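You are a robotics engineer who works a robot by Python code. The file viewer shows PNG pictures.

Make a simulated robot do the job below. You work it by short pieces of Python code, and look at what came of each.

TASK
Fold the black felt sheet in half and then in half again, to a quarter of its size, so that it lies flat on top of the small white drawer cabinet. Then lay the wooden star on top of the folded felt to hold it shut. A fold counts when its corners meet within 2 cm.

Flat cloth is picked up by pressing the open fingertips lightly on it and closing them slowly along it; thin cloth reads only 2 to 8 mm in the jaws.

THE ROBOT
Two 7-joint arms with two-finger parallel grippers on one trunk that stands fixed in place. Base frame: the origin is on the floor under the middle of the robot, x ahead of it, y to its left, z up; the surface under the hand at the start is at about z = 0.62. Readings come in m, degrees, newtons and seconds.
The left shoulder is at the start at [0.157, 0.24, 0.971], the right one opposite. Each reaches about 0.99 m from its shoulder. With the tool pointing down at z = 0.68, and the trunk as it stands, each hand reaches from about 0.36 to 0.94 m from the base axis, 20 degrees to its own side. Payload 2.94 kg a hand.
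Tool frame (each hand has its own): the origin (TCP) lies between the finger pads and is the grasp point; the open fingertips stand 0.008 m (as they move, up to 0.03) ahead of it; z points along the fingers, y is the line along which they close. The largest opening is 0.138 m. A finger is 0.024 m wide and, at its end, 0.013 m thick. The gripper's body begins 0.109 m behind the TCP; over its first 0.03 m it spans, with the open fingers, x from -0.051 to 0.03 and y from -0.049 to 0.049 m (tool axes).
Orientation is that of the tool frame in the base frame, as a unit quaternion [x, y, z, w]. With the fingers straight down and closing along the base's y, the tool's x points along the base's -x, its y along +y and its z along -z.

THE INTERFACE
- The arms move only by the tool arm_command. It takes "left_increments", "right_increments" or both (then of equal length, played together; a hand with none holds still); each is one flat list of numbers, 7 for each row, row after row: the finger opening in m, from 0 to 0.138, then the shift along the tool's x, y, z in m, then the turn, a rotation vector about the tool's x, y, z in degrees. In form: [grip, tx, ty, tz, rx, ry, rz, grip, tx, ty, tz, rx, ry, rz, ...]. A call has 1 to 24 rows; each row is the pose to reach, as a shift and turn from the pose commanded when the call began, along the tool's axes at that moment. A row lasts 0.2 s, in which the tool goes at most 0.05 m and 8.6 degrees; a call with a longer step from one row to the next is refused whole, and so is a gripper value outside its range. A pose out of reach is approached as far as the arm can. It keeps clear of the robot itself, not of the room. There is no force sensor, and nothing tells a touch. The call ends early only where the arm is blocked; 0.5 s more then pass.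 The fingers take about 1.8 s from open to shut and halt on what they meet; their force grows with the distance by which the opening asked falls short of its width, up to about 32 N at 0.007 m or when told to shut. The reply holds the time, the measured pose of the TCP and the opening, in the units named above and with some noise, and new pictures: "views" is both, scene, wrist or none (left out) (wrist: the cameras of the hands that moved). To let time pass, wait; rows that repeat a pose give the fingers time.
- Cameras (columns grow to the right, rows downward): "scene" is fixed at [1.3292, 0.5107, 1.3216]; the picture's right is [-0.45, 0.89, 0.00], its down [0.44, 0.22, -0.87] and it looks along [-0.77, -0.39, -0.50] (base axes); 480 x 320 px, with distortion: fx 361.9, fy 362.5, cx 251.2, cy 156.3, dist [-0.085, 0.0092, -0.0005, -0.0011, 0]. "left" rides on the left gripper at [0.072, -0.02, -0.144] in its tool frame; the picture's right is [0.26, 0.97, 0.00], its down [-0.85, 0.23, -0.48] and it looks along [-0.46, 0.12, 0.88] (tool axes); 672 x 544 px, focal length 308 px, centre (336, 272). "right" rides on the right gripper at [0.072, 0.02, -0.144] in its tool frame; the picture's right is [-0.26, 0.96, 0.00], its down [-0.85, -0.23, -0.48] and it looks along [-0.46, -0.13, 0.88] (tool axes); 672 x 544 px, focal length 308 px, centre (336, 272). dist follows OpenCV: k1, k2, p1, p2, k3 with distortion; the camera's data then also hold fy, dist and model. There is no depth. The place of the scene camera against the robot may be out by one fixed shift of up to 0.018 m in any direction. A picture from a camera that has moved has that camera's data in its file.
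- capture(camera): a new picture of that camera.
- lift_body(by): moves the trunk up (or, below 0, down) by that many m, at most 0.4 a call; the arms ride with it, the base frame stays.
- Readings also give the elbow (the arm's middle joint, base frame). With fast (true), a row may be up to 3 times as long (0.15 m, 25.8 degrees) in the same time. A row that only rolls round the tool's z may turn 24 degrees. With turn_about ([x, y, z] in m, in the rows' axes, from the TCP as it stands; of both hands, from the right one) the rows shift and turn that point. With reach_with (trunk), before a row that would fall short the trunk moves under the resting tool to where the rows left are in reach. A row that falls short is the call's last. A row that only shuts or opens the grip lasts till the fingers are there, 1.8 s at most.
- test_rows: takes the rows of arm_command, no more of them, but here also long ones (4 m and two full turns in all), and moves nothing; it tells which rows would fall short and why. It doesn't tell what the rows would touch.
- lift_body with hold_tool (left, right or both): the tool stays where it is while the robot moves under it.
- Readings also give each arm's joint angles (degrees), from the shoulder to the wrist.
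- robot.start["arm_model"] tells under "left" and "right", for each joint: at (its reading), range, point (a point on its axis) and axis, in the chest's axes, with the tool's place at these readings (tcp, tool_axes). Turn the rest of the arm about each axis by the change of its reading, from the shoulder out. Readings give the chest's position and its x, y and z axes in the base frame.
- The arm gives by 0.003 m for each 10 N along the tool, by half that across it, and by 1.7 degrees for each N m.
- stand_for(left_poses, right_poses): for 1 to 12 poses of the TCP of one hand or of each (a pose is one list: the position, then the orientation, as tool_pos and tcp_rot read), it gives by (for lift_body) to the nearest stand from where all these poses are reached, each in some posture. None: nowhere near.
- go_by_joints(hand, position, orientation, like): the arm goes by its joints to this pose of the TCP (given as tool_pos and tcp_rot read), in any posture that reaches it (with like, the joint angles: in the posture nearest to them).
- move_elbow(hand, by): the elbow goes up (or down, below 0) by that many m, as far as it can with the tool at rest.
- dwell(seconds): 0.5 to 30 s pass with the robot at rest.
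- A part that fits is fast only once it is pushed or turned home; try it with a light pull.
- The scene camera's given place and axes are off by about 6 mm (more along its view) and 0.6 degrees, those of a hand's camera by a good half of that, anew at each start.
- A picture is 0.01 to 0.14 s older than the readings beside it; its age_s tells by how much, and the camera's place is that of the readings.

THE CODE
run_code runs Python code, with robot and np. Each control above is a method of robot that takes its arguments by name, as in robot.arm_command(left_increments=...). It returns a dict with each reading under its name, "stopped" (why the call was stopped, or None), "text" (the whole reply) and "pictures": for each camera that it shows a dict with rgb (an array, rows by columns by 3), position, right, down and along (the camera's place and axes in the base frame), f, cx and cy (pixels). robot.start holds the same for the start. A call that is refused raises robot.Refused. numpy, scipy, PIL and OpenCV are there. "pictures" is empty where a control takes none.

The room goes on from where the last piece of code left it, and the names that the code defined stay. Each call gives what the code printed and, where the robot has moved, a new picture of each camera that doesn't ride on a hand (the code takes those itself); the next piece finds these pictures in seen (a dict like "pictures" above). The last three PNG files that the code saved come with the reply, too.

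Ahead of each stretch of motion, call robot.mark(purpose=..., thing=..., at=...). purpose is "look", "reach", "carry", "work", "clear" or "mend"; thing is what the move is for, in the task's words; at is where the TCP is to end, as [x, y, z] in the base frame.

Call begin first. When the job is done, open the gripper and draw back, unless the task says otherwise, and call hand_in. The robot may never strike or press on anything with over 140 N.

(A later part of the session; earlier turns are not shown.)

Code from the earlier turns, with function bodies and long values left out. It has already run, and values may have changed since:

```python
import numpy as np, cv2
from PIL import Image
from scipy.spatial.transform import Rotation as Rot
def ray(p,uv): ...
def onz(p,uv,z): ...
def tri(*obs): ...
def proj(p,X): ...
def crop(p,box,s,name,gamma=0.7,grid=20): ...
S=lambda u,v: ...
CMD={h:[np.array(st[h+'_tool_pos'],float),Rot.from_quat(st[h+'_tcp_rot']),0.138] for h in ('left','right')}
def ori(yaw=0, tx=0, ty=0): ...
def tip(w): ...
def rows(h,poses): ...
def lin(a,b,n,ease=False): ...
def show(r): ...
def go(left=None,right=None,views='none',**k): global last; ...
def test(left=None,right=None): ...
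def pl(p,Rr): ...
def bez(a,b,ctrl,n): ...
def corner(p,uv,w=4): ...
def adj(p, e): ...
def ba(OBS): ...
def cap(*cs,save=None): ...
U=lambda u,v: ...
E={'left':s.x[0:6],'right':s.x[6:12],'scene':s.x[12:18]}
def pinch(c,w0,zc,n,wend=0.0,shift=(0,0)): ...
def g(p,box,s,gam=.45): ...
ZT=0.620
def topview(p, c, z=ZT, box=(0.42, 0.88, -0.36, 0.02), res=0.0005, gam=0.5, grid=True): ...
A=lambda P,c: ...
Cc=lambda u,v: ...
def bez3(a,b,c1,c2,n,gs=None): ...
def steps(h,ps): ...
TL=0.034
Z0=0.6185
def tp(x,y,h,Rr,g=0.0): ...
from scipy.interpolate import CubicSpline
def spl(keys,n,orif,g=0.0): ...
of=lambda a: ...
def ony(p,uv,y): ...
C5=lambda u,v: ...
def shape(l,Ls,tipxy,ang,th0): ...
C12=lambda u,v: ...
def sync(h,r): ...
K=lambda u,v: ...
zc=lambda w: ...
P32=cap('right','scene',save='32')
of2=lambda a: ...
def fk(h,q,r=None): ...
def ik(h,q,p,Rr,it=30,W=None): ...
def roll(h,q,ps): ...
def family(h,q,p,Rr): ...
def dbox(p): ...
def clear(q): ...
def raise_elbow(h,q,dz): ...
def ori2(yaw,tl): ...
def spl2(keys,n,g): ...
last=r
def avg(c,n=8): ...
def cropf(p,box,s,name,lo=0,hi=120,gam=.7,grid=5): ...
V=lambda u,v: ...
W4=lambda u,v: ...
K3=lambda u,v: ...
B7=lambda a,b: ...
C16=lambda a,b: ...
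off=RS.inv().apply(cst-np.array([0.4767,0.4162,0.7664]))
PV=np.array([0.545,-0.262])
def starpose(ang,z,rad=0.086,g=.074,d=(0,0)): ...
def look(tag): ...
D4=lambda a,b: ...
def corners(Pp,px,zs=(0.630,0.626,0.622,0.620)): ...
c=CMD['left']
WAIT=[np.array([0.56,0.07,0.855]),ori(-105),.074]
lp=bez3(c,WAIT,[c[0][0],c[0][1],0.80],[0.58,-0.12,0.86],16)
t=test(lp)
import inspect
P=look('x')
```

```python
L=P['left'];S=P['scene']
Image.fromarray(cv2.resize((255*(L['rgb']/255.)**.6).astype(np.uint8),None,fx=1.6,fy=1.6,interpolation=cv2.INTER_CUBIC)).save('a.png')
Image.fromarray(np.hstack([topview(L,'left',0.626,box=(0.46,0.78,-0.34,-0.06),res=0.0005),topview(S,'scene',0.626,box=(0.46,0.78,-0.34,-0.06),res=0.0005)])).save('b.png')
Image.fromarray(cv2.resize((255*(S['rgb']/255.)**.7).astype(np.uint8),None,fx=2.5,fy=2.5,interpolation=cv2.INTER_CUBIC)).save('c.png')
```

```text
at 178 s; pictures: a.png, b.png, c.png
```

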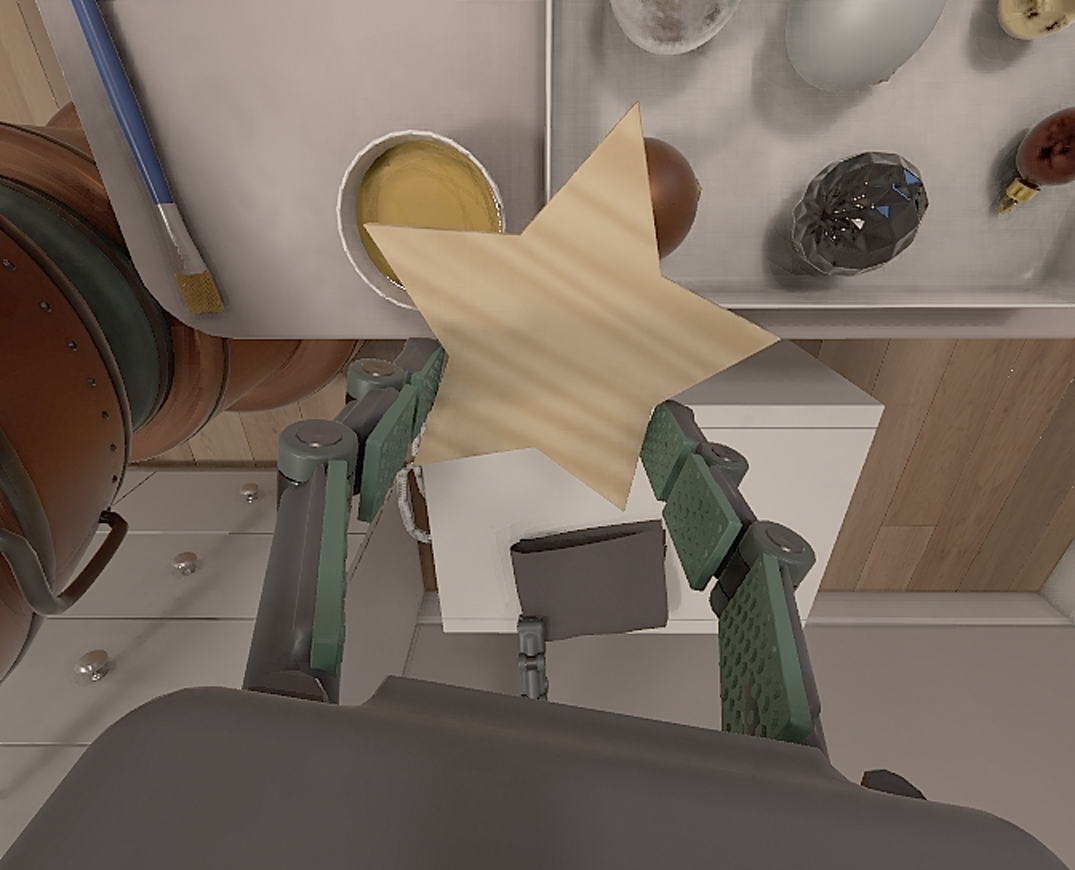

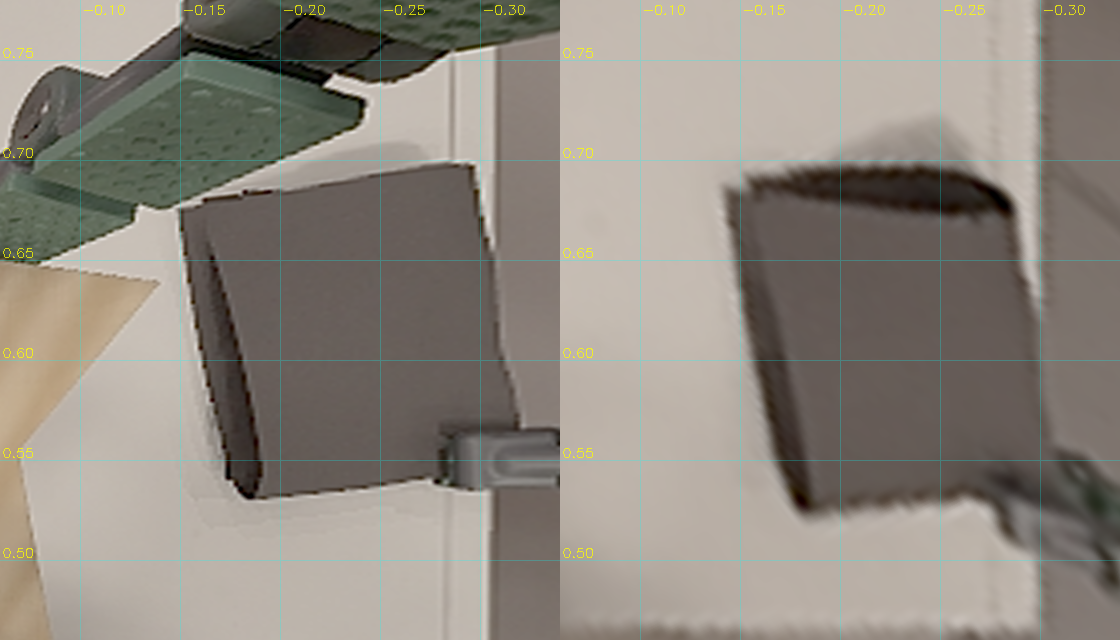

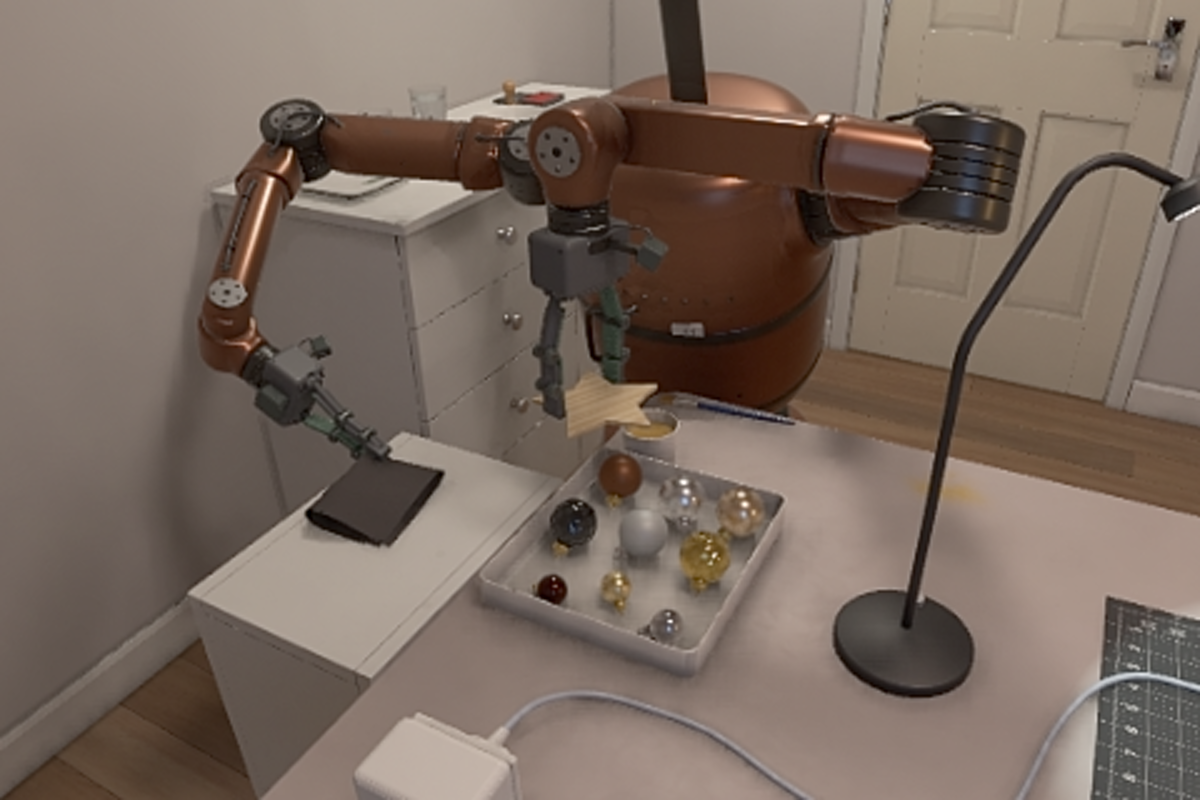

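```python
import time
def tile(ims,n):
    h=max(i.shape[0] for i in ims);w=max(i.shape[1] for i in ims)
    ims=[np.pad(i,((0,h-i.shape[0]),(0,w-i.shape[1]),(0,0))) for i in ims]
    while len(ims)%n: ims.append(np.zeros_like(ims[0]))
    return np.vstack([np.hstack(ims[i:i+n]) for i in range(0,len(ims),n)])
def gm(p,box,s,lab='',gam=.55,hi=170):
    x0,y0,x1,y1=box;im=(np.clip(p['rgb'][y0:y1,x0:x1]/hi,0,1)**gam*255).astype(np.uint8)
    im=cv2.resize(im,None,fx=s,fy=s,interpolation=cv2.INTER_CUBIC);cv2.putText(im,lab,(5,20),0,.7,(255,0,0),2);return im
ns=['P25','P28','P29','P30','P31','P32','P33','P34','P35','P38','P39','P40']
print([(n,list(globals()[n].keys())) for n in ns])
Image.fromarray(tile([gm(globals()[n]['scene'],(100,140,210,240),3.5,n) for n in ns if 'scene' in globals()[n]],4)).save('a.png')
Image.fromarray(tile([gm(globals()[n]['right'],(130,30,560,460),.9,n) for n in ns if 'right' in globals()[n]],4)).save('b.png')
Image.fromarray(tile([gm(globals()[n]['left'],(200,130,560,460),1.1,n) for n in ns if 'left' in globals()[n]],4)).save('c.png')
```

```text
[('P25', ['right', 'scene']), ('P28', ['right', 'scene']), ('P29', ['right', 'scene']), ('P30', ['right', 'scene']), ('P31', ['right', 'scene']), ('P32', ['right', 'scene']), ('P33', ['right', 'scene']), ('P34', ['right', 'scene']), ('P35', ['right', 'scene']), ('P38', ['left']), ('P39', ['left', 'scene']), ('P40', ['left'])]
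at 178 s; pictures: a.png, b.png, c.png
```

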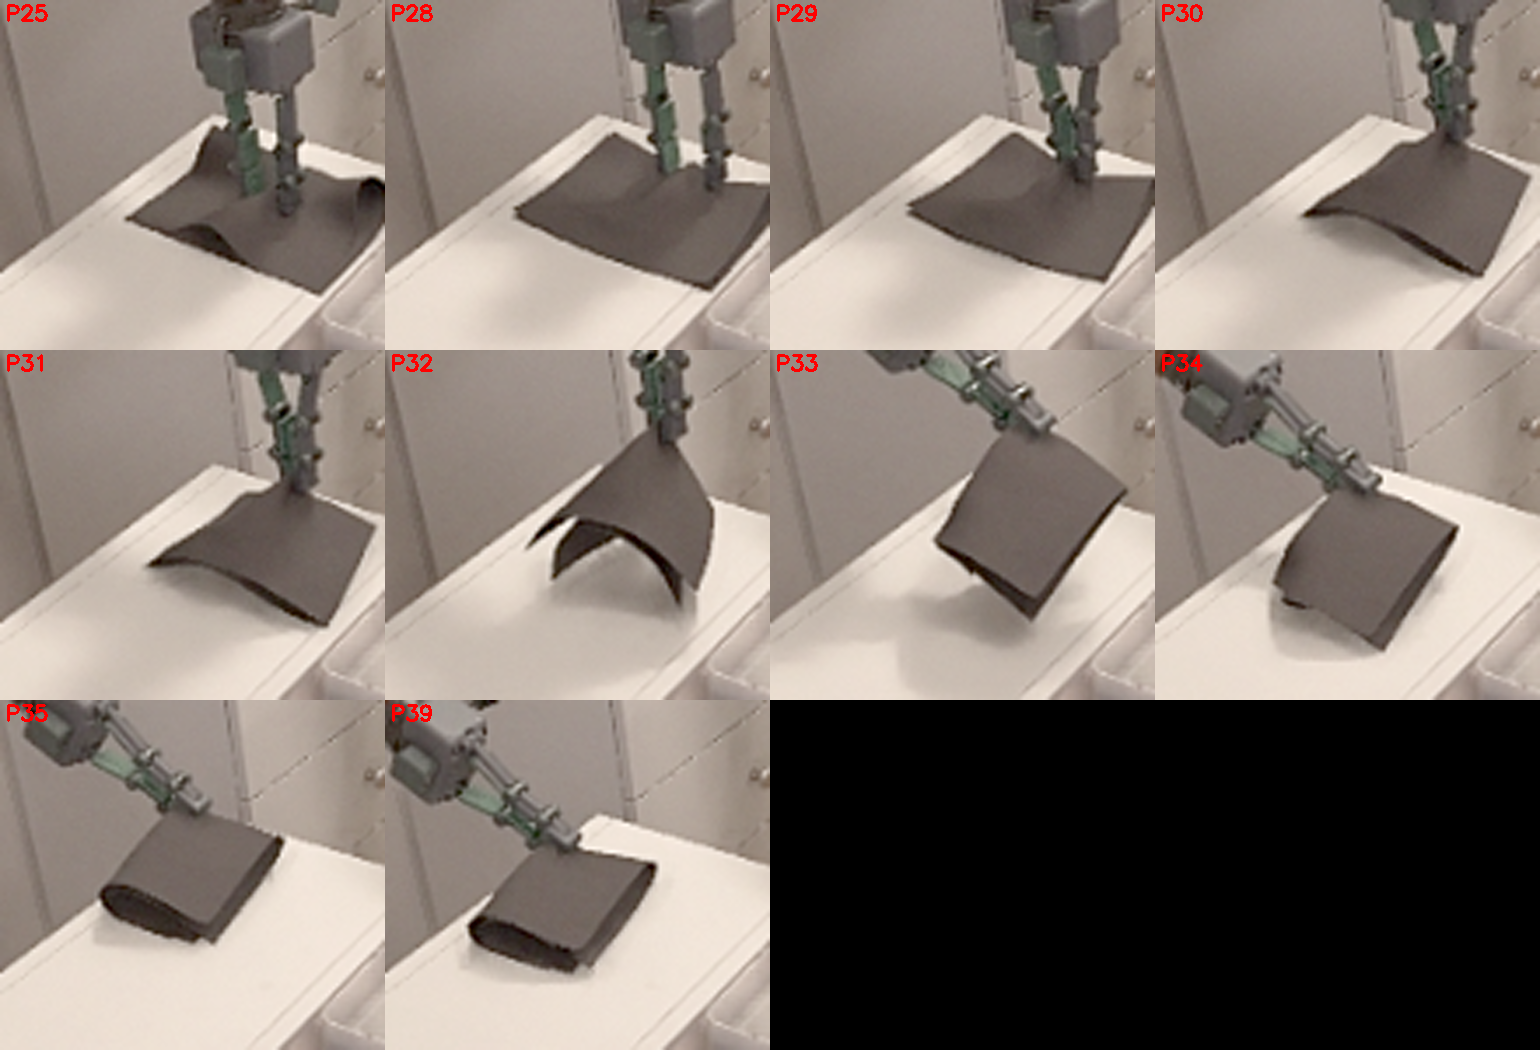

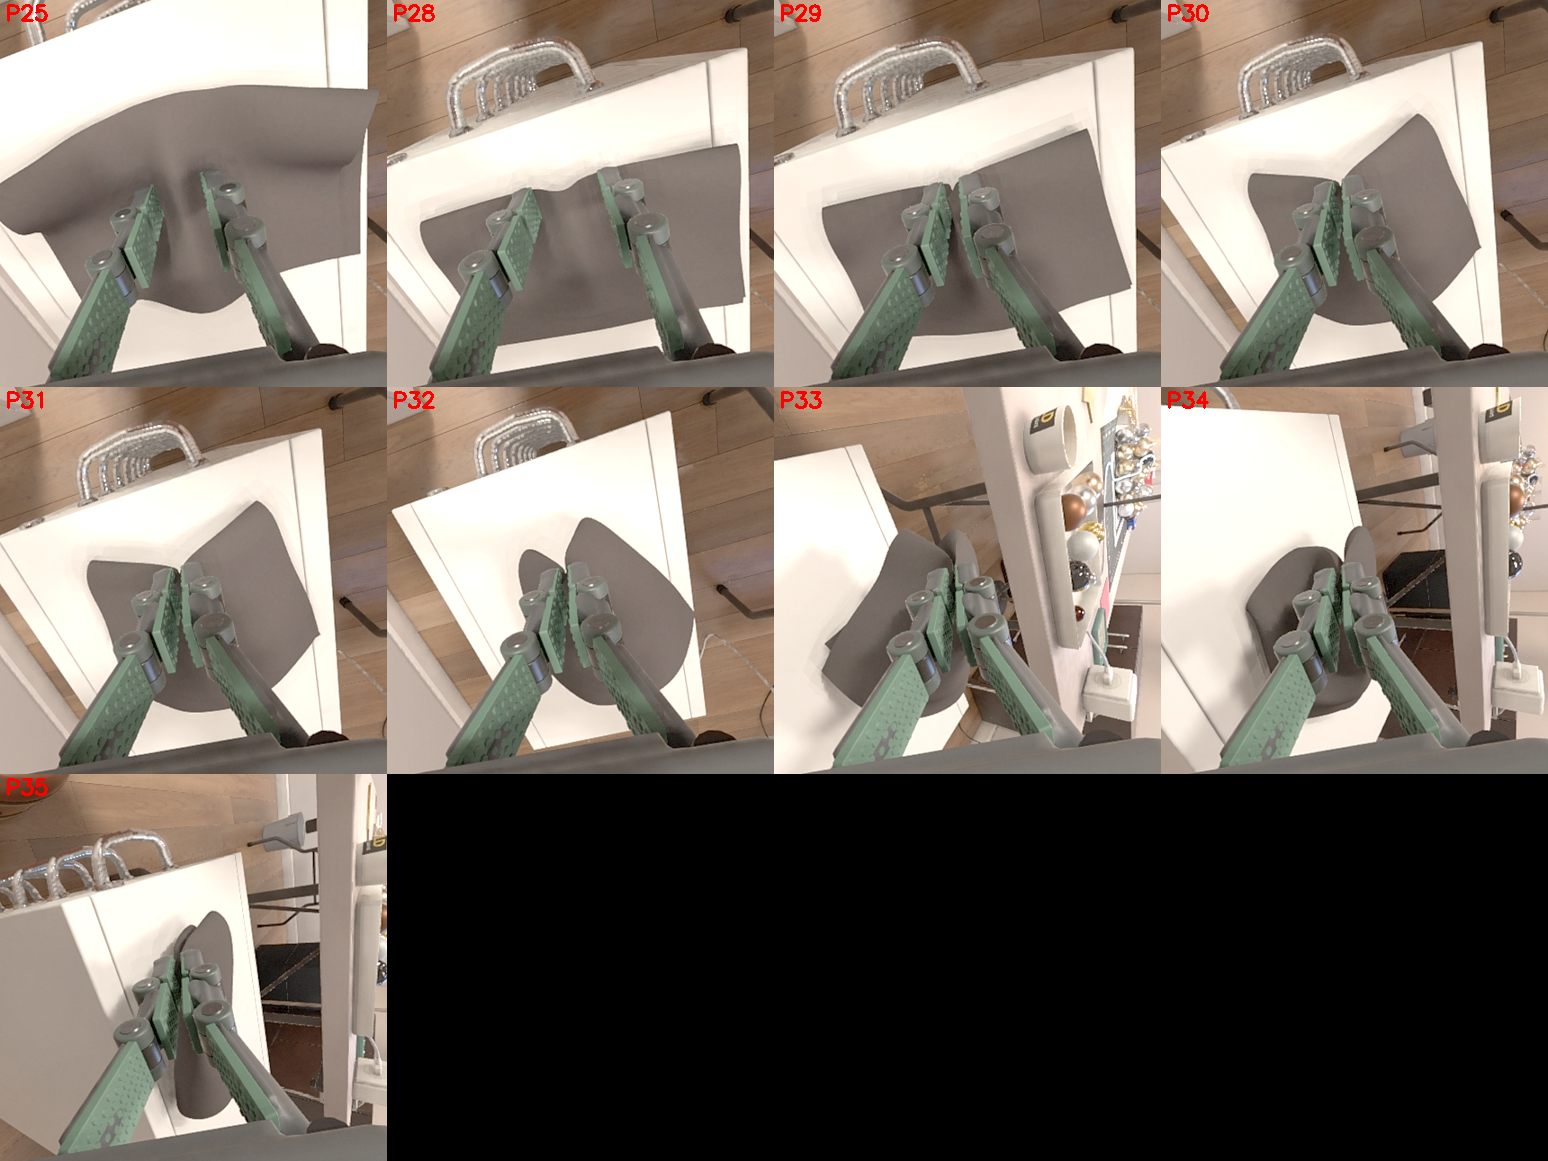

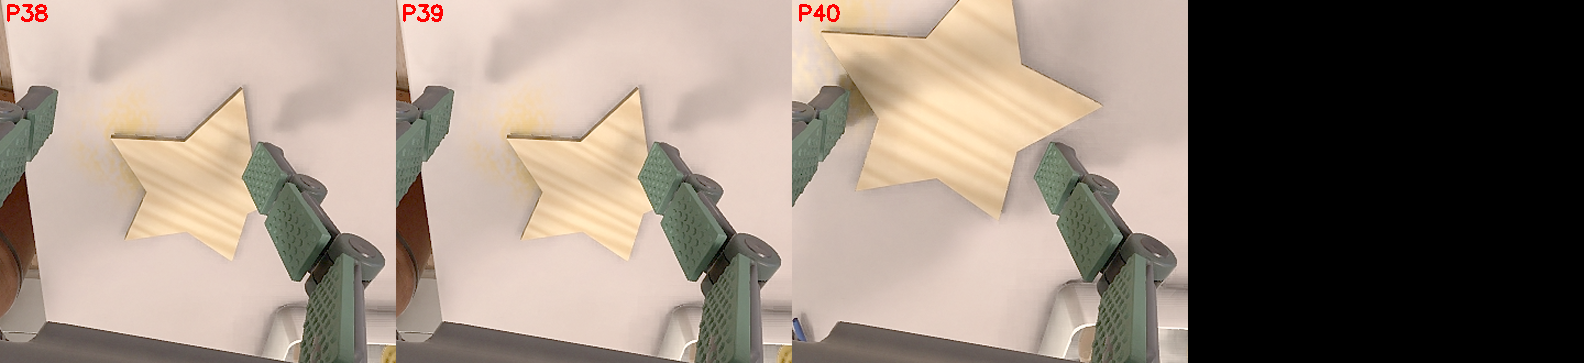

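```python
q0=np.array(last['right_joint angles']);print(q0, last['left_elbow'])
t0=CMD['right'][0]+CMD['right'][1].apply([0,0,TL]);print(t0-[0,0,Z0])
k0=[t0[0],t0[1],t0[2]-Z0,61,4]
ps=spl2([k0,[0.553,-0.232,0.075,52,3],[0.565,-0.19,0.135,28,0],[0.575,-0.155,0.160,0,-2.3]],13,0.005)
print(steps('right',ps))
for (q,e),p in zip(roll('right',q0,ps),ps): print(q,e,round(clear(q),3),p[0].round(3))
test(right=ps);
```

```text
[ 68.7  92.2 -72.8 103.  161.6 -57.6 -13.7] [0.4632, 0.4145, 1.1018]
[ 0.548 -0.252  0.021]
(np.float64(0.01975496030120436), np.float64(8.156153930106889))
[ 70.  93. -73. 105. 160. -57. -11.] [ 0.286 -0.595  0.992] 0.046 [ 0.551 -0.278  0.665]
[ 72.  94. -73. 107. 158. -56.  -7.] [ 0.283 -0.595  1.001] 0.054 [ 0.551 -0.274  0.677]
[ 74.  96. -73. 110. 156. -54.  -3.] [ 0.279 -0.595  1.01 ] 0.064 [ 0.552 -0.269  0.69 ]
[ 77.  97. -73. 113. 152. -53.   2.] [ 0.275 -0.595  1.02 ] 0.073 [ 0.553 -0.263  0.704]
[ 80.  98. -73. 116. 148. -52.   9.] [ 0.272 -0.595  1.029] 0.081 [ 0.555 -0.256  0.72 ]
[ 84.  98. -72. 120. 143. -52.  18.] [ 0.271 -0.593  1.037] 0.089 [ 0.557 -0.247  0.736]
[ 88.  98. -72. 124. 136. -52.  28.] [ 0.274 -0.591  1.044] 0.093 [ 0.559 -0.236  0.752]
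[ 92.  97. -72. 127. 128. -55.  40.] [ 0.284 -0.586  1.049] 0.097 [ 0.562 -0.224  0.767]
[ 96.  94. -71. 129. 120. -60.  52.] [ 0.303 -0.577  1.053] 0.1 [ 0.564 -0.209  0.781]
[101.  89. -72. 131. 114. -66.  63.] [ 0.334 -0.561  1.057] 0.104 [ 0.567 -0.195  0.792]
[106.  83. -73. 130. 110. -74.  72.] [ 0.368 -0.538  1.063] 0.111 [ 0.57  -0.18   0.801]
[110.  76. -74. 129. 108. -81.  79.] [ 0.4   -0.509  1.07 ] 0.122 [ 0.573 -0.166  0.807]
[113.  71. -75. 127. 108. -87.  83.] [ 0.426 -0.481  1.078] 0.131 [ 0.575 -0.155  0.812]
every row is in reach
at 178 s; pictures: scene
```

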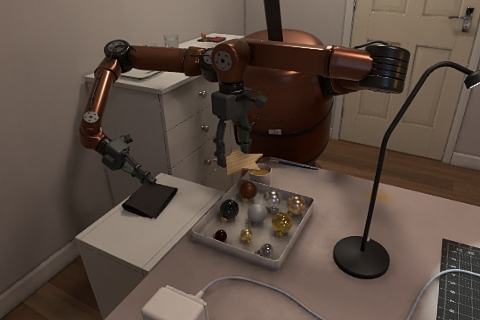

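```python
ps=spl2([k0,[0.551,-0.232,0.075,52,3],[0.558,-0.19,0.135,28,0],[0.563,-0.158,0.158,0,-2.3]],13,0.005)
print(steps('right',ps))
robot.mark(purpose='mend',thing='black felt sheet (open the skewed second fold)',at=ps[-1][0].round(3).tolist())
r=go(right=ps)
def look2(tag=''):
    Lp=avg('left',2);Sp=avg('scene',6);Rp=avg('right',1)
    Image.fromarray(gm(Lp,(260,230,500,430),4.5,tag)).save('a.png')
    Image.fromarray(gm(Sp,(105,140,215,240),9,tag)).save('b.png')
    Image.fromarray(gm(Rp,(130,30,600,470),2,tag,hi=220)).save('c.png')
    return dict(left=Lp,scene=Sp,right=Rp)
P50=look2()
```

```text
(np.float64(0.01914421253594591), np.float64(8.644466814975326))
t 181.4 stopped None
left [0.5609 0.0689 0.8545] err [ 0.9 -1.1 -0.5] rot err [ 0.2 -0.  -0.4] grip 0.0813 J [119.9, 59.7, -72.5, 122.3, 112.8, -90.1, -15.5] elb [0.4647, 0.4141, 1.1047]
right [ 0.5624 -0.1583  0.8124] err [-0.6 -0.3  1.9] rot err [ 0.2 -0.1 -0.1] grip 0.0044 J [112.1, 72.5, -73.3, 129.6, 108.0, -87.5, 84.5] elb [0.4204, -0.4917, 1.0738]
at 182 s; pictures: scene, a.png, b.png, c.png
```

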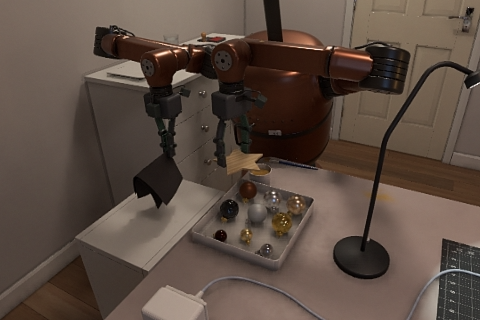

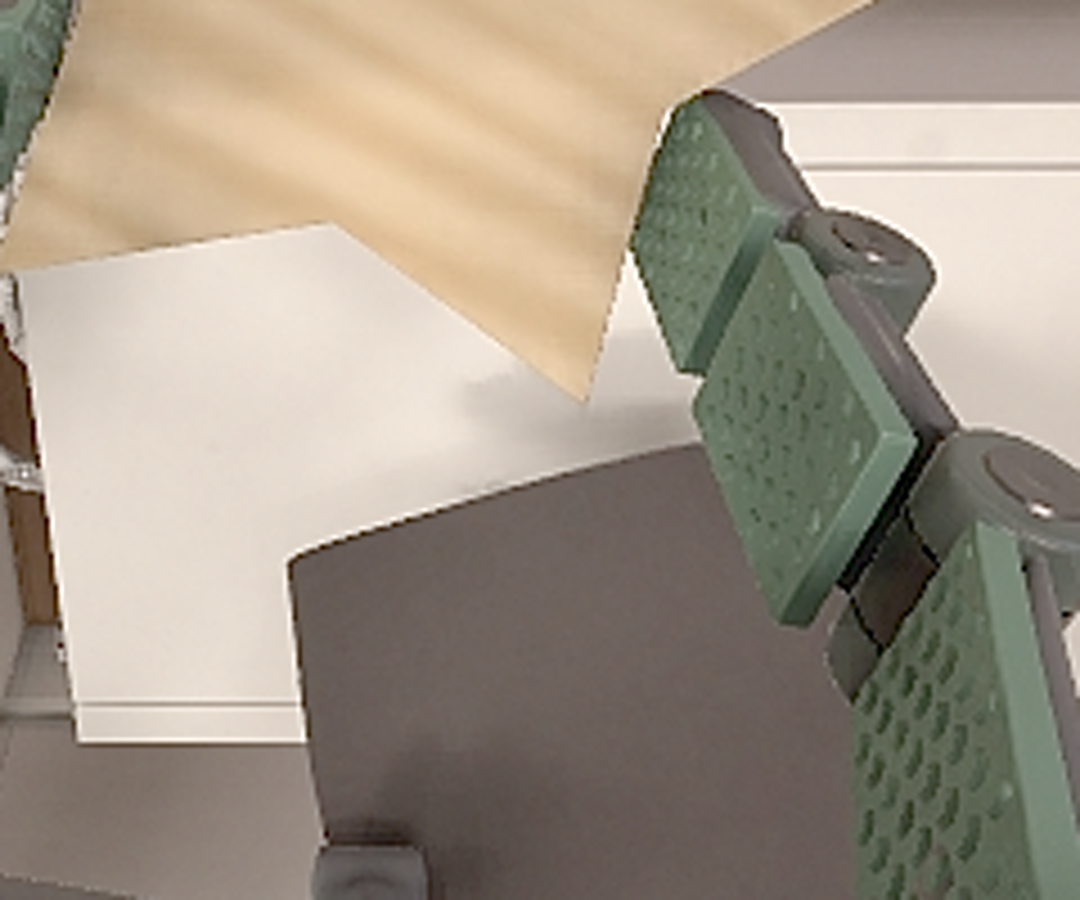

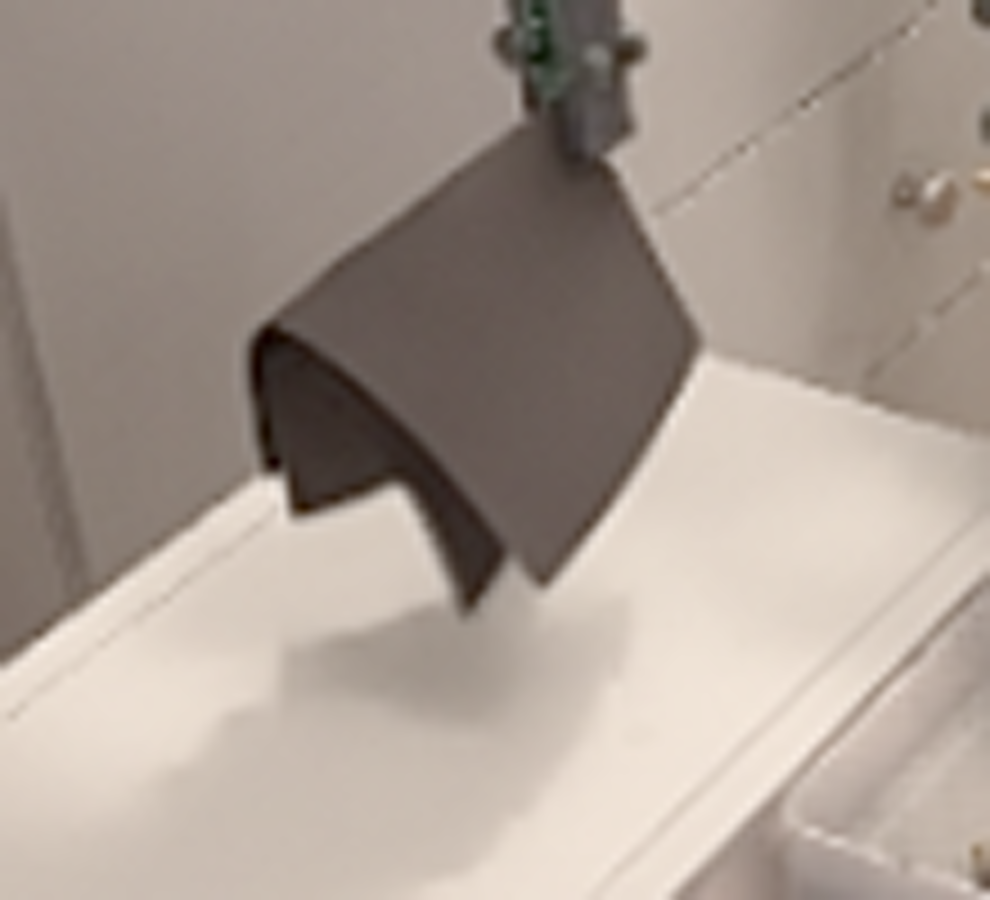

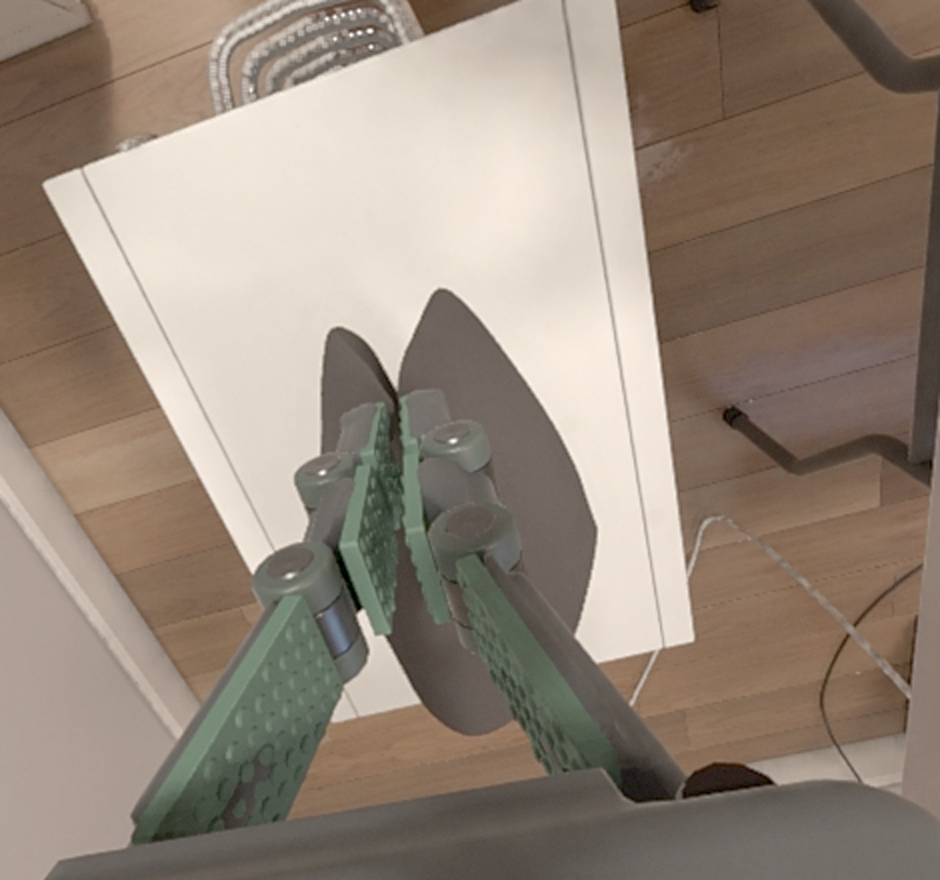

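```python
S50=avg('scene',24)
cropf(S50,(122,150,192,215),16,'a.png',lo=5,hi=90,gam=.6)
cropf(P32['scene']|{'rgb':P32['scene']['rgb'].astype(float)},(132,155,202,220),16,'b.png',lo=5,hi=90,gam=.6)
crop(P50['left'],(200,200,560,480),3,'c.png',gamma=.55)
```

```text
at 184 s; pictures: a.png, b.png, c.png
```

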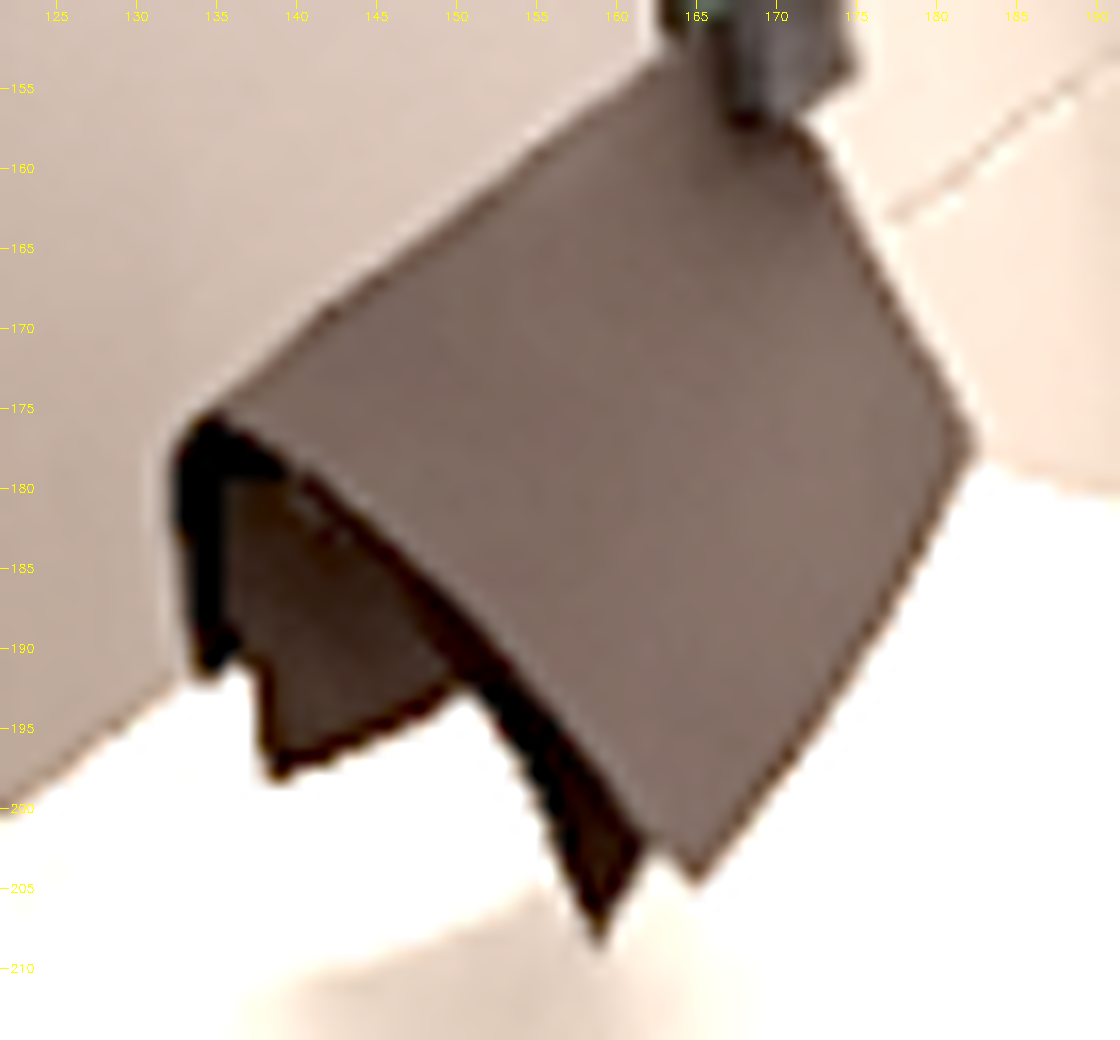

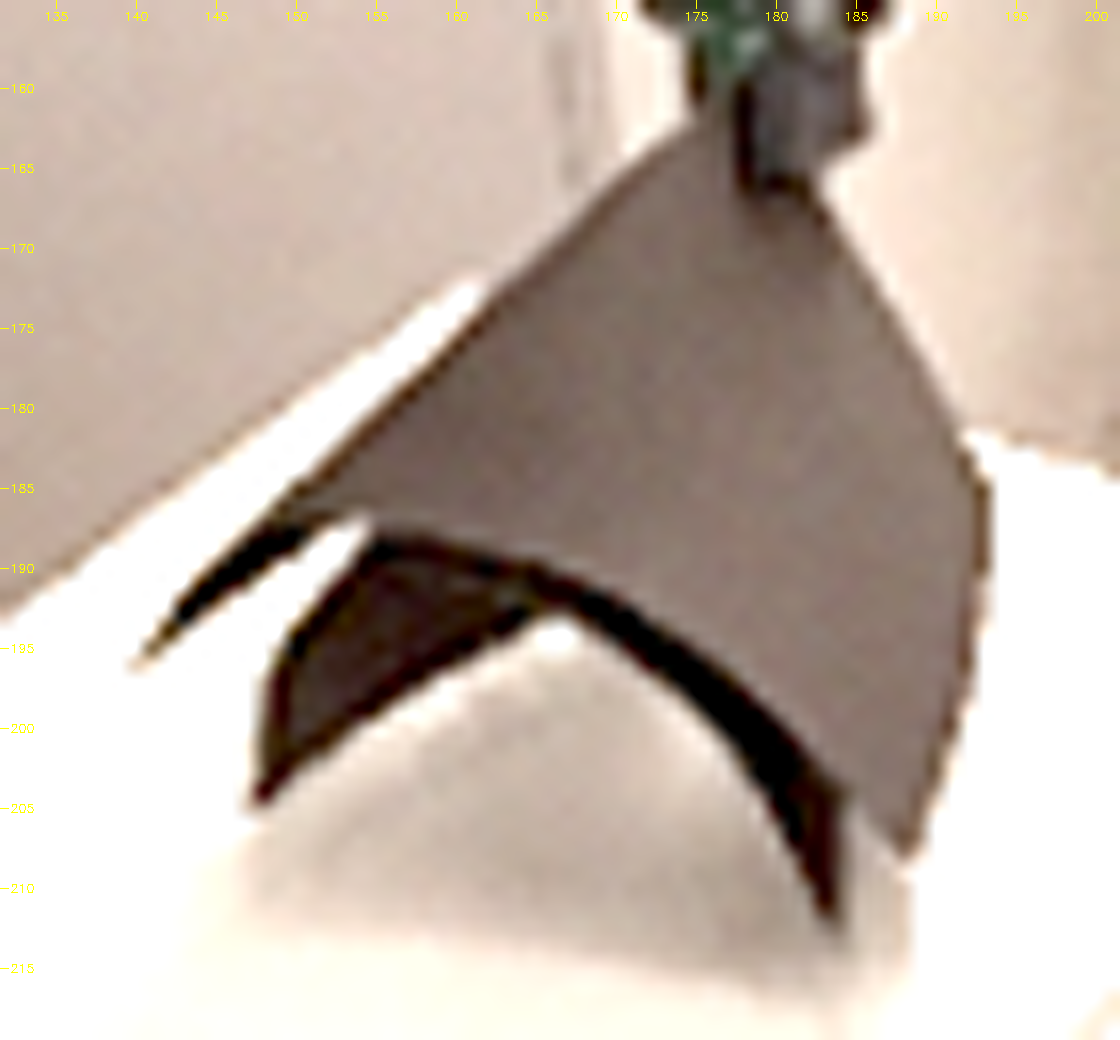

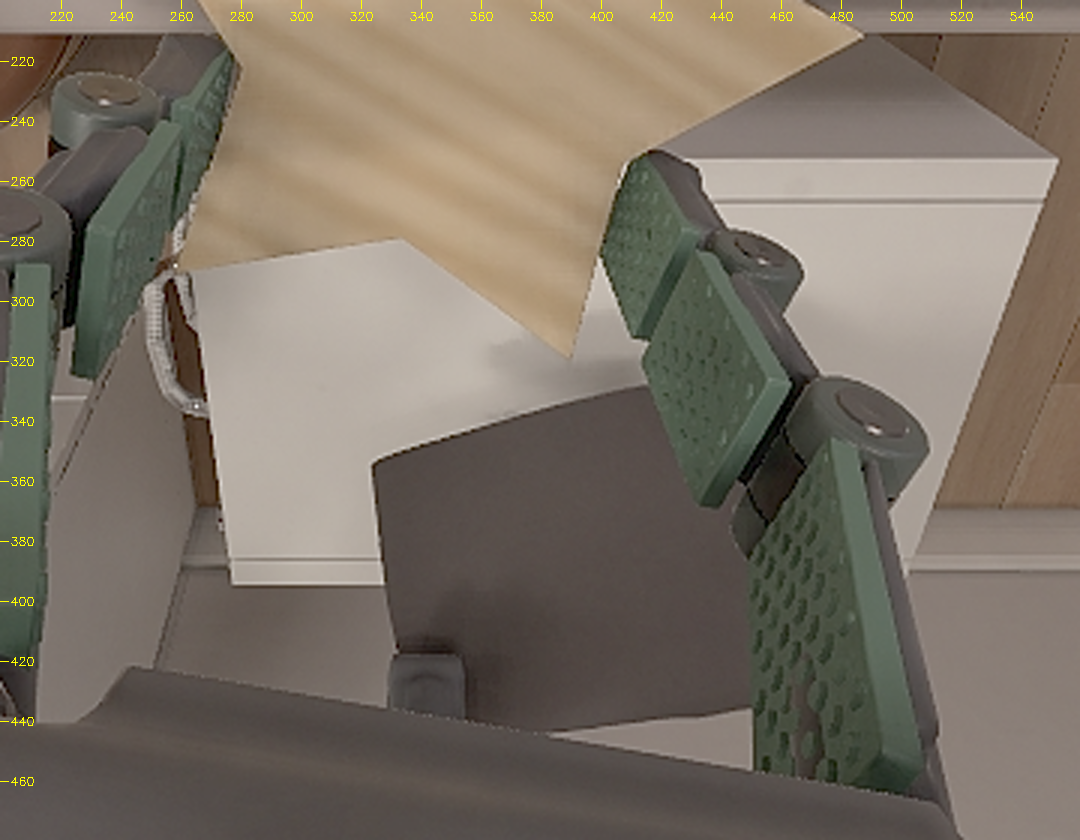

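```python
s=adj(S50,E['scene']);rr=A(P50,'right');ll=A(P50,'left')
T=np.array(last['right_tool_pos'])+Rot.from_quat(last['right_tcp_rot']).apply([0,0,TL]);print('tip',T)
c1,e=tri((s,(165,204.5)),(rr,(428.2,293.8)));print('c1',c1,e,np.linalg.norm(c1-T))
tb,e=tri((s,(182.2,177)),(ll,(324,354.5)),(rr,(351,175)));print('tube end',tb,e,np.linalg.norm(tb-T))
def sph(p,uv,c,R):
    o,d=ray(p,uv);d=d/np.linalg.norm(d);b=(o-c)@d;D=b*b-((o-c)@(o-c)-R*R);return [o+d*(-b+sg*np.sqrt(max(D,0))) for sg in(-1,1)]
for n,uv,R_ in [('c1',(165,204.5),.17),('c2',(158.8,208.3),.17),('c3',(138.5,198.2),.17),('c4',(134.3,192),.17),('apex',(134.5,175.5),.135),('inner apex',(137,179.5),.135)]:
    print(n,[ (x-T).round(3) for x in sph(s,uv,T,R_)])
print([ (j['range']) for j in robot.start['arm_model']['right']['joints']] if 'joints' in robot.start['arm_model']['right'] else robot.start['arm_model']['right'].keys())
def ori3(yaw,tl,ro): return ori2(yaw,tl)*Rot.from_euler('z',ro,degrees=True)
def spl3(keys,n,g,ease=.4):
    K=np.array(keys,float);d=np.r_[0,np.cumsum(np.linalg.norm(np.diff(K[:,:3],axis=0),axis=1))];cs=CubicSpline(d/d[-1],K,bc_type='natural');o=[]
    for i in range(1,n+1):
        t=i/n;t=(1-ease)*t+ease*(0.5-0.5*np.cos(np.pi*t));k=cs(t);o.append(tp(k[0],k[1],k[2],ori3(k[4],k[3],k[5]),g))
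    return o
q0=np.array(last['right_joint angles'])
for yaw,tl,ro in [(4,62,60),(4,70,60),(-8,70,60)]:
    print('--',yaw,tl,ro)
    pa=lin(CMD['right'],tp(0.64,-0.16,0.19,ori3(yaw,tl,ro),0.005),13,True)
    pb=spl3([[0.64,-0.16,0.19,tl,yaw,ro],[0.60,-0.185,0.12,tl,yaw,ro*.8],[0.54,-0.22,0.05,tl,yaw,ro*.4],[0.50,-0.25,0.022,tl,yaw,0]],14,0.005)
    for (q,e),p in list(zip(roll('right',q0,pa+pb),pa+pb))[::2]: print(q,e,round(clear(q),3),fk('right',q)[2][5].round(3))
```

```text
tip [ 0.5625 -0.1582  0.7784]
c1 [ 0.6809 -0.0958  0.6908] [0.0018, 0.0018] 0.15997457068168122
tube end [ 0.542  -0.1379  0.6976] [0.0027, 0.0034, 0.0012] 0.08581066122105278
c1 [array([ 0.134,  0.075, -0.072]), array([ 0.042, -0.012, -0.164])]
c2 [array([ 0.131,  0.045, -0.099]), array([ 0.082, -0.003, -0.149])]
c3 [array([ 0.16 ,  0.001, -0.058]), array([ 0.096, -0.069, -0.122])]
c4 [array([ 0.167, -0.003, -0.033]), array([ 0.086, -0.094, -0.113])]
apex [array([ 0.132, -0.028, -0.005]), array([ 0.067, -0.099, -0.062])]
inner apex [array([ 0.133, -0.02 , -0.016]), array([ 0.068, -0.09 , -0.074])]
dict_keys(['at', 'range', 'point', 'axis', 'slides', 'tcp', 'tool_axes'])
-- 4 62 60
[111.  73. -73. 128. 110. -86.  84.] [ 0.415 -0.493  1.069] 0.123 [ 0.571 -0.169  1.064]
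[109.  76. -71. 123. 115. -82.  82.] [ 0.402 -0.508  1.062] 0.117 [ 0.599 -0.208  1.071]
[105.  79. -70. 117. 123. -78.  81.] [ 0.387 -0.525  1.052] 0.107 [ 0.629 -0.26   1.054]
[100.  82. -68. 111. 132. -72.  79.] [ 0.371 -0.54   1.04 ] 0.097 [ 0.651 -0.317  1.031]
[ 95.  84. -67. 106. 142. -68.  77.] [ 0.358 -0.551  1.028] 0.089 [ 0.661 -0.365  0.998]
[ 91.  85. -66. 103. 150. -64.  75.] [ 0.348 -0.56   1.017] 0.082 [ 0.662 -0.392  0.97 ]
[ 87.  86. -65. 101. 157. -61.  74.] [ 0.342 -0.565  1.01 ] 0.077 [ 0.658 -0.415  0.943]
[ 84.  87. -65. 103. 157. -60.  68.] [ 0.333 -0.57   1.005] 0.073 [ 0.645 -0.42   0.92 ]
[ 80.  89. -65. 104. 157. -59.  60.] [ 0.322 -0.577  0.998] 0.067 [ 0.63  -0.44   0.895]
[ 75.  90. -65. 106. 158. -57.  49.] [ 0.309 -0.584  0.992] 0.053 [ 0.609 -0.448  0.858]
[ 70.  92. -64. 108. 158. -56.  35.] [ 0.294 -0.591  0.987] 0.044 [ 0.586 -0.462  0.835]
[ 64.  94. -63. 110. 159. -55.  18.] [ 0.277 -0.597  0.985] 0.039 [ 0.557 -0.477  0.807]
[ 59.  95. -62. 110. 161. -55.   0.] [ 0.262 -0.602  0.986] 0.036 [ 0.536 -0.491  0.785]
[ 55.  97. -61. 111. 162. -56. -15.] [ 0.251 -0.605  0.989] 0.042 [ 0.515 -0.505  0.775]
-- 4 70 60
[111.  73. -73. 127. 110. -86.  83.] [ 0.415 -0.494  1.069] 0.123 [ 0.577 -0.171  1.066]
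[108.  77. -71. 123. 116. -82.  81.] [ 0.4   -0.511  1.06 ] 0.115 [ 0.6   -0.217  1.065]
[103.  80. -69. 116. 125. -77.  78.] [ 0.383 -0.528  1.048] 0.103 [ 0.634 -0.275  1.045]
[ 98.  82. -68. 109. 136. -72.  74.] [ 0.368 -0.543  1.033] 0.093 [ 0.657 -0.33   1.013]
[ 92.  84. -66. 103. 148. -67.  71.] [ 0.356 -0.555  1.018] 0.083 [ 0.666 -0.383  0.977]
[ 86.  85. -65.  99. 158. -64.  68.] [ 0.348 -0.562  1.003] 0.074 [ 0.664 -0.42   0.932]
[ 82.  85. -64.  97. 165. -62.  66.] [ 0.342 -0.567  0.993] 0.067 [ 0.659 -0.434  0.903]
[ 79.  86. -63.  98. 165. -62.  60.] [ 0.334 -0.572  0.987] 0.064 [ 0.648 -0.443  0.887]
[ 75.  87. -63. 100. 166. -61.  51.] [ 0.324 -0.578  0.98 ] 0.052 [ 0.63  -0.449  0.858]
[ 70.  88. -63. 101. 166. -60.  40.] [ 0.312 -0.584  0.972] 0.037 [ 0.61  -0.464  0.823]
[ 65.  89. -62. 102. 167. -60.  26.] [ 0.297 -0.591  0.965] 0.025 [ 0.588 -0.476  0.796]
[ 59.  90. -60. 103. 167. -60.  10.] [ 0.281 -0.597  0.96 ] 0.013 [ 0.565 -0.49   0.771]
[ 53.  92. -59. 104. 168. -61.  -7.] [ 0.266 -0.603  0.96 ] 0.012 [ 0.534 -0.509  0.747]
[ 49.  93. -57. 104. 168. -62. -22.] [ 0.255 -0.606  0.961] 0.013 [ 0.519 -0.522  0.739]
-- -8 70 60
[111.  74. -73. 128. 110. -86.  84.] [ 0.413 -0.495  1.069] 0.123 [ 0.572 -0.176  1.067]
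[108.  78. -71. 124. 115. -80.  83.] [ 0.395 -0.515  1.06 ] 0.114 [ 0.595 -0.221  1.066]
[103.  82. -69. 120. 123. -73.  82.] [ 0.37  -0.538  1.05 ] 0.103 [ 0.615 -0.274  1.046]
[ 97.  87. -68. 115. 134. -64.  79.] [ 0.345 -0.557  1.038] 0.094 [ 0.627 -0.344  1.013]
[ 90.  90. -66. 112. 146. -56.  76.] [ 0.324 -0.571  1.028] 0.086 [ 0.623 -0.389  0.972]
[ 84.  92. -65. 110. 158. -50.  72.] [ 0.309 -0.58   1.019] 0.08 [ 0.612 -0.419  0.932]
[ 80.  93. -64. 109. 166. -46.  69.] [ 0.3   -0.585  1.012] 0.071 [ 0.601 -0.433  0.909]
[ 76.  93. -63. 110. 168. -46.  62.] [ 0.293 -0.589  1.008] 0.062 [ 0.59  -0.434  0.884]
[ 72.  94. -63. 110. 169. -45.  52.] [ 0.285 -0.593  1.002] 0.055 [ 0.576 -0.45   0.859]
[ 66.  95. -62. 111. 171. -45.  39.] [ 0.274 -0.597  0.995] 0.047 [ 0.554 -0.461  0.827]
[ 60.  96. -62. 111. 173. -45.  24.] [ 0.263 -0.602  0.989] 0.042 [ 0.528 -0.479  0.793]
[ 54.  97. -60. 112. 175. -46.   6.] [ 0.25  -0.606  0.987] 0.041 [ 0.503 -0.488  0.772]
[ 48.  98. -59. 111. 177. -48. -13.] [ 0.237 -0.609  0.988] 0.032 [ 0.479 -0.508  0.749]
[ 44.  99. -58. 111. 179. -50. -28.] [ 0.229 -0.611  0.99 ] 0.021 [ 0.46  -0.519  0.738]
at 184 s; pictures: none, as the robot has not moved
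```

```python
HOV=tp(0.63,-0.165,0.19,ori3(10,68,57),0.005)
pa=lin(CMD['right'],HOV,14,True)
WAIT2=[np.array([0.525,0.11,0.86]),CMD['left'][1],0.074]
pl=lin(CMD['left'],WAIT2,7,True)+[WAIT2]*7
print(steps('right',pa))
pb=spl3([[0.63,-0.165,0.19,68,10,57],[0.60,-0.185,0.12,67,10,48],[0.545,-0.22,0.05,64,10,25],[0.505,-0.25,0.022,62,10,0]],14,0.005)
for (q,e),p in list(zip(roll('right',q0,pa+pb),pa+pb))[1::3]: print(q,e,round(clear(q),3),fk('right',q)[2][5].round(3))
r=test(left=pl,right=pa)
if 'every row is in reach' in r['text'] and steps('right',pa)[1]<8.6:
    robot.mark(purpose='mend',thing='black felt sheet (seat the inner layer in the second fold)',at=HOV[0].round(3).tolist())
    r=go(left=pl,right=pa)
    P51=look2()
```

```text
(np.float64(0.007540887756038722), np.float64(7.2959210383842645))
[110.  75. -72. 126. 112. -85.  82.] [ 0.409 -0.5    1.066] 0.12 [ 0.583 -0.19   1.069]
[105.  79. -70. 117. 123. -79.  77.] [ 0.389 -0.523  1.051] 0.107 [ 0.629 -0.26   1.054]
[ 97.  82. -67. 107. 138. -74.  70.] [ 0.371 -0.542  1.031] 0.092 [ 0.663 -0.34   1.011]
[ 90.  83. -65.  99. 153. -71.  65.] [ 0.361 -0.553  1.009] 0.079 [ 0.676 -0.397  0.962]
[ 84.  83. -64.  94. 163. -69.  62.] [ 0.355 -0.559  0.992] 0.068 [ 0.676 -0.431  0.914]
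[ 80.  84. -64.  96. 162. -68.  55.] [ 0.346 -0.566  0.982] 0.062 [ 0.661 -0.44   0.883]
[ 74.  85. -64.  98. 161. -66.  42.] [ 0.331 -0.575  0.97 ] 0.048 [ 0.638 -0.454  0.838]
[ 68.  88. -63. 102. 159. -64.  24.] [ 0.308 -0.586  0.965] 0.031 [ 0.605 -0.47   0.81 ]
[ 61.  91. -61. 105. 158. -63.   0.] [ 0.282 -0.597  0.968] 0.021 [ 0.57  -0.49   0.786]
every row is in reach
t 187.9 stopped None
left [0.5221 0.1096 0.8592] err [-2.9 -0.4 -0.8] rot err [ 0.2 -0.  -0.4] grip 0.0813 J [119.5, 67.7, -70.2, 130.9, 115.9, -89.9, -14.5] elb [0.4306, 0.459, 1.1032]
right [ 0.6343 -0.1966  0.8234] err [-1.1741 -0.5547  2.1634] rot err [ 0.1 -0.2 -0.2] grip 0.0044 J [80.4, 82.9, -58.7, 94.8, 160.9, -69.6, 64.2] elb [0.355, -0.5628, 0.9855]
at 188 s; pictures: scene, a.png, b.png, c.png
```

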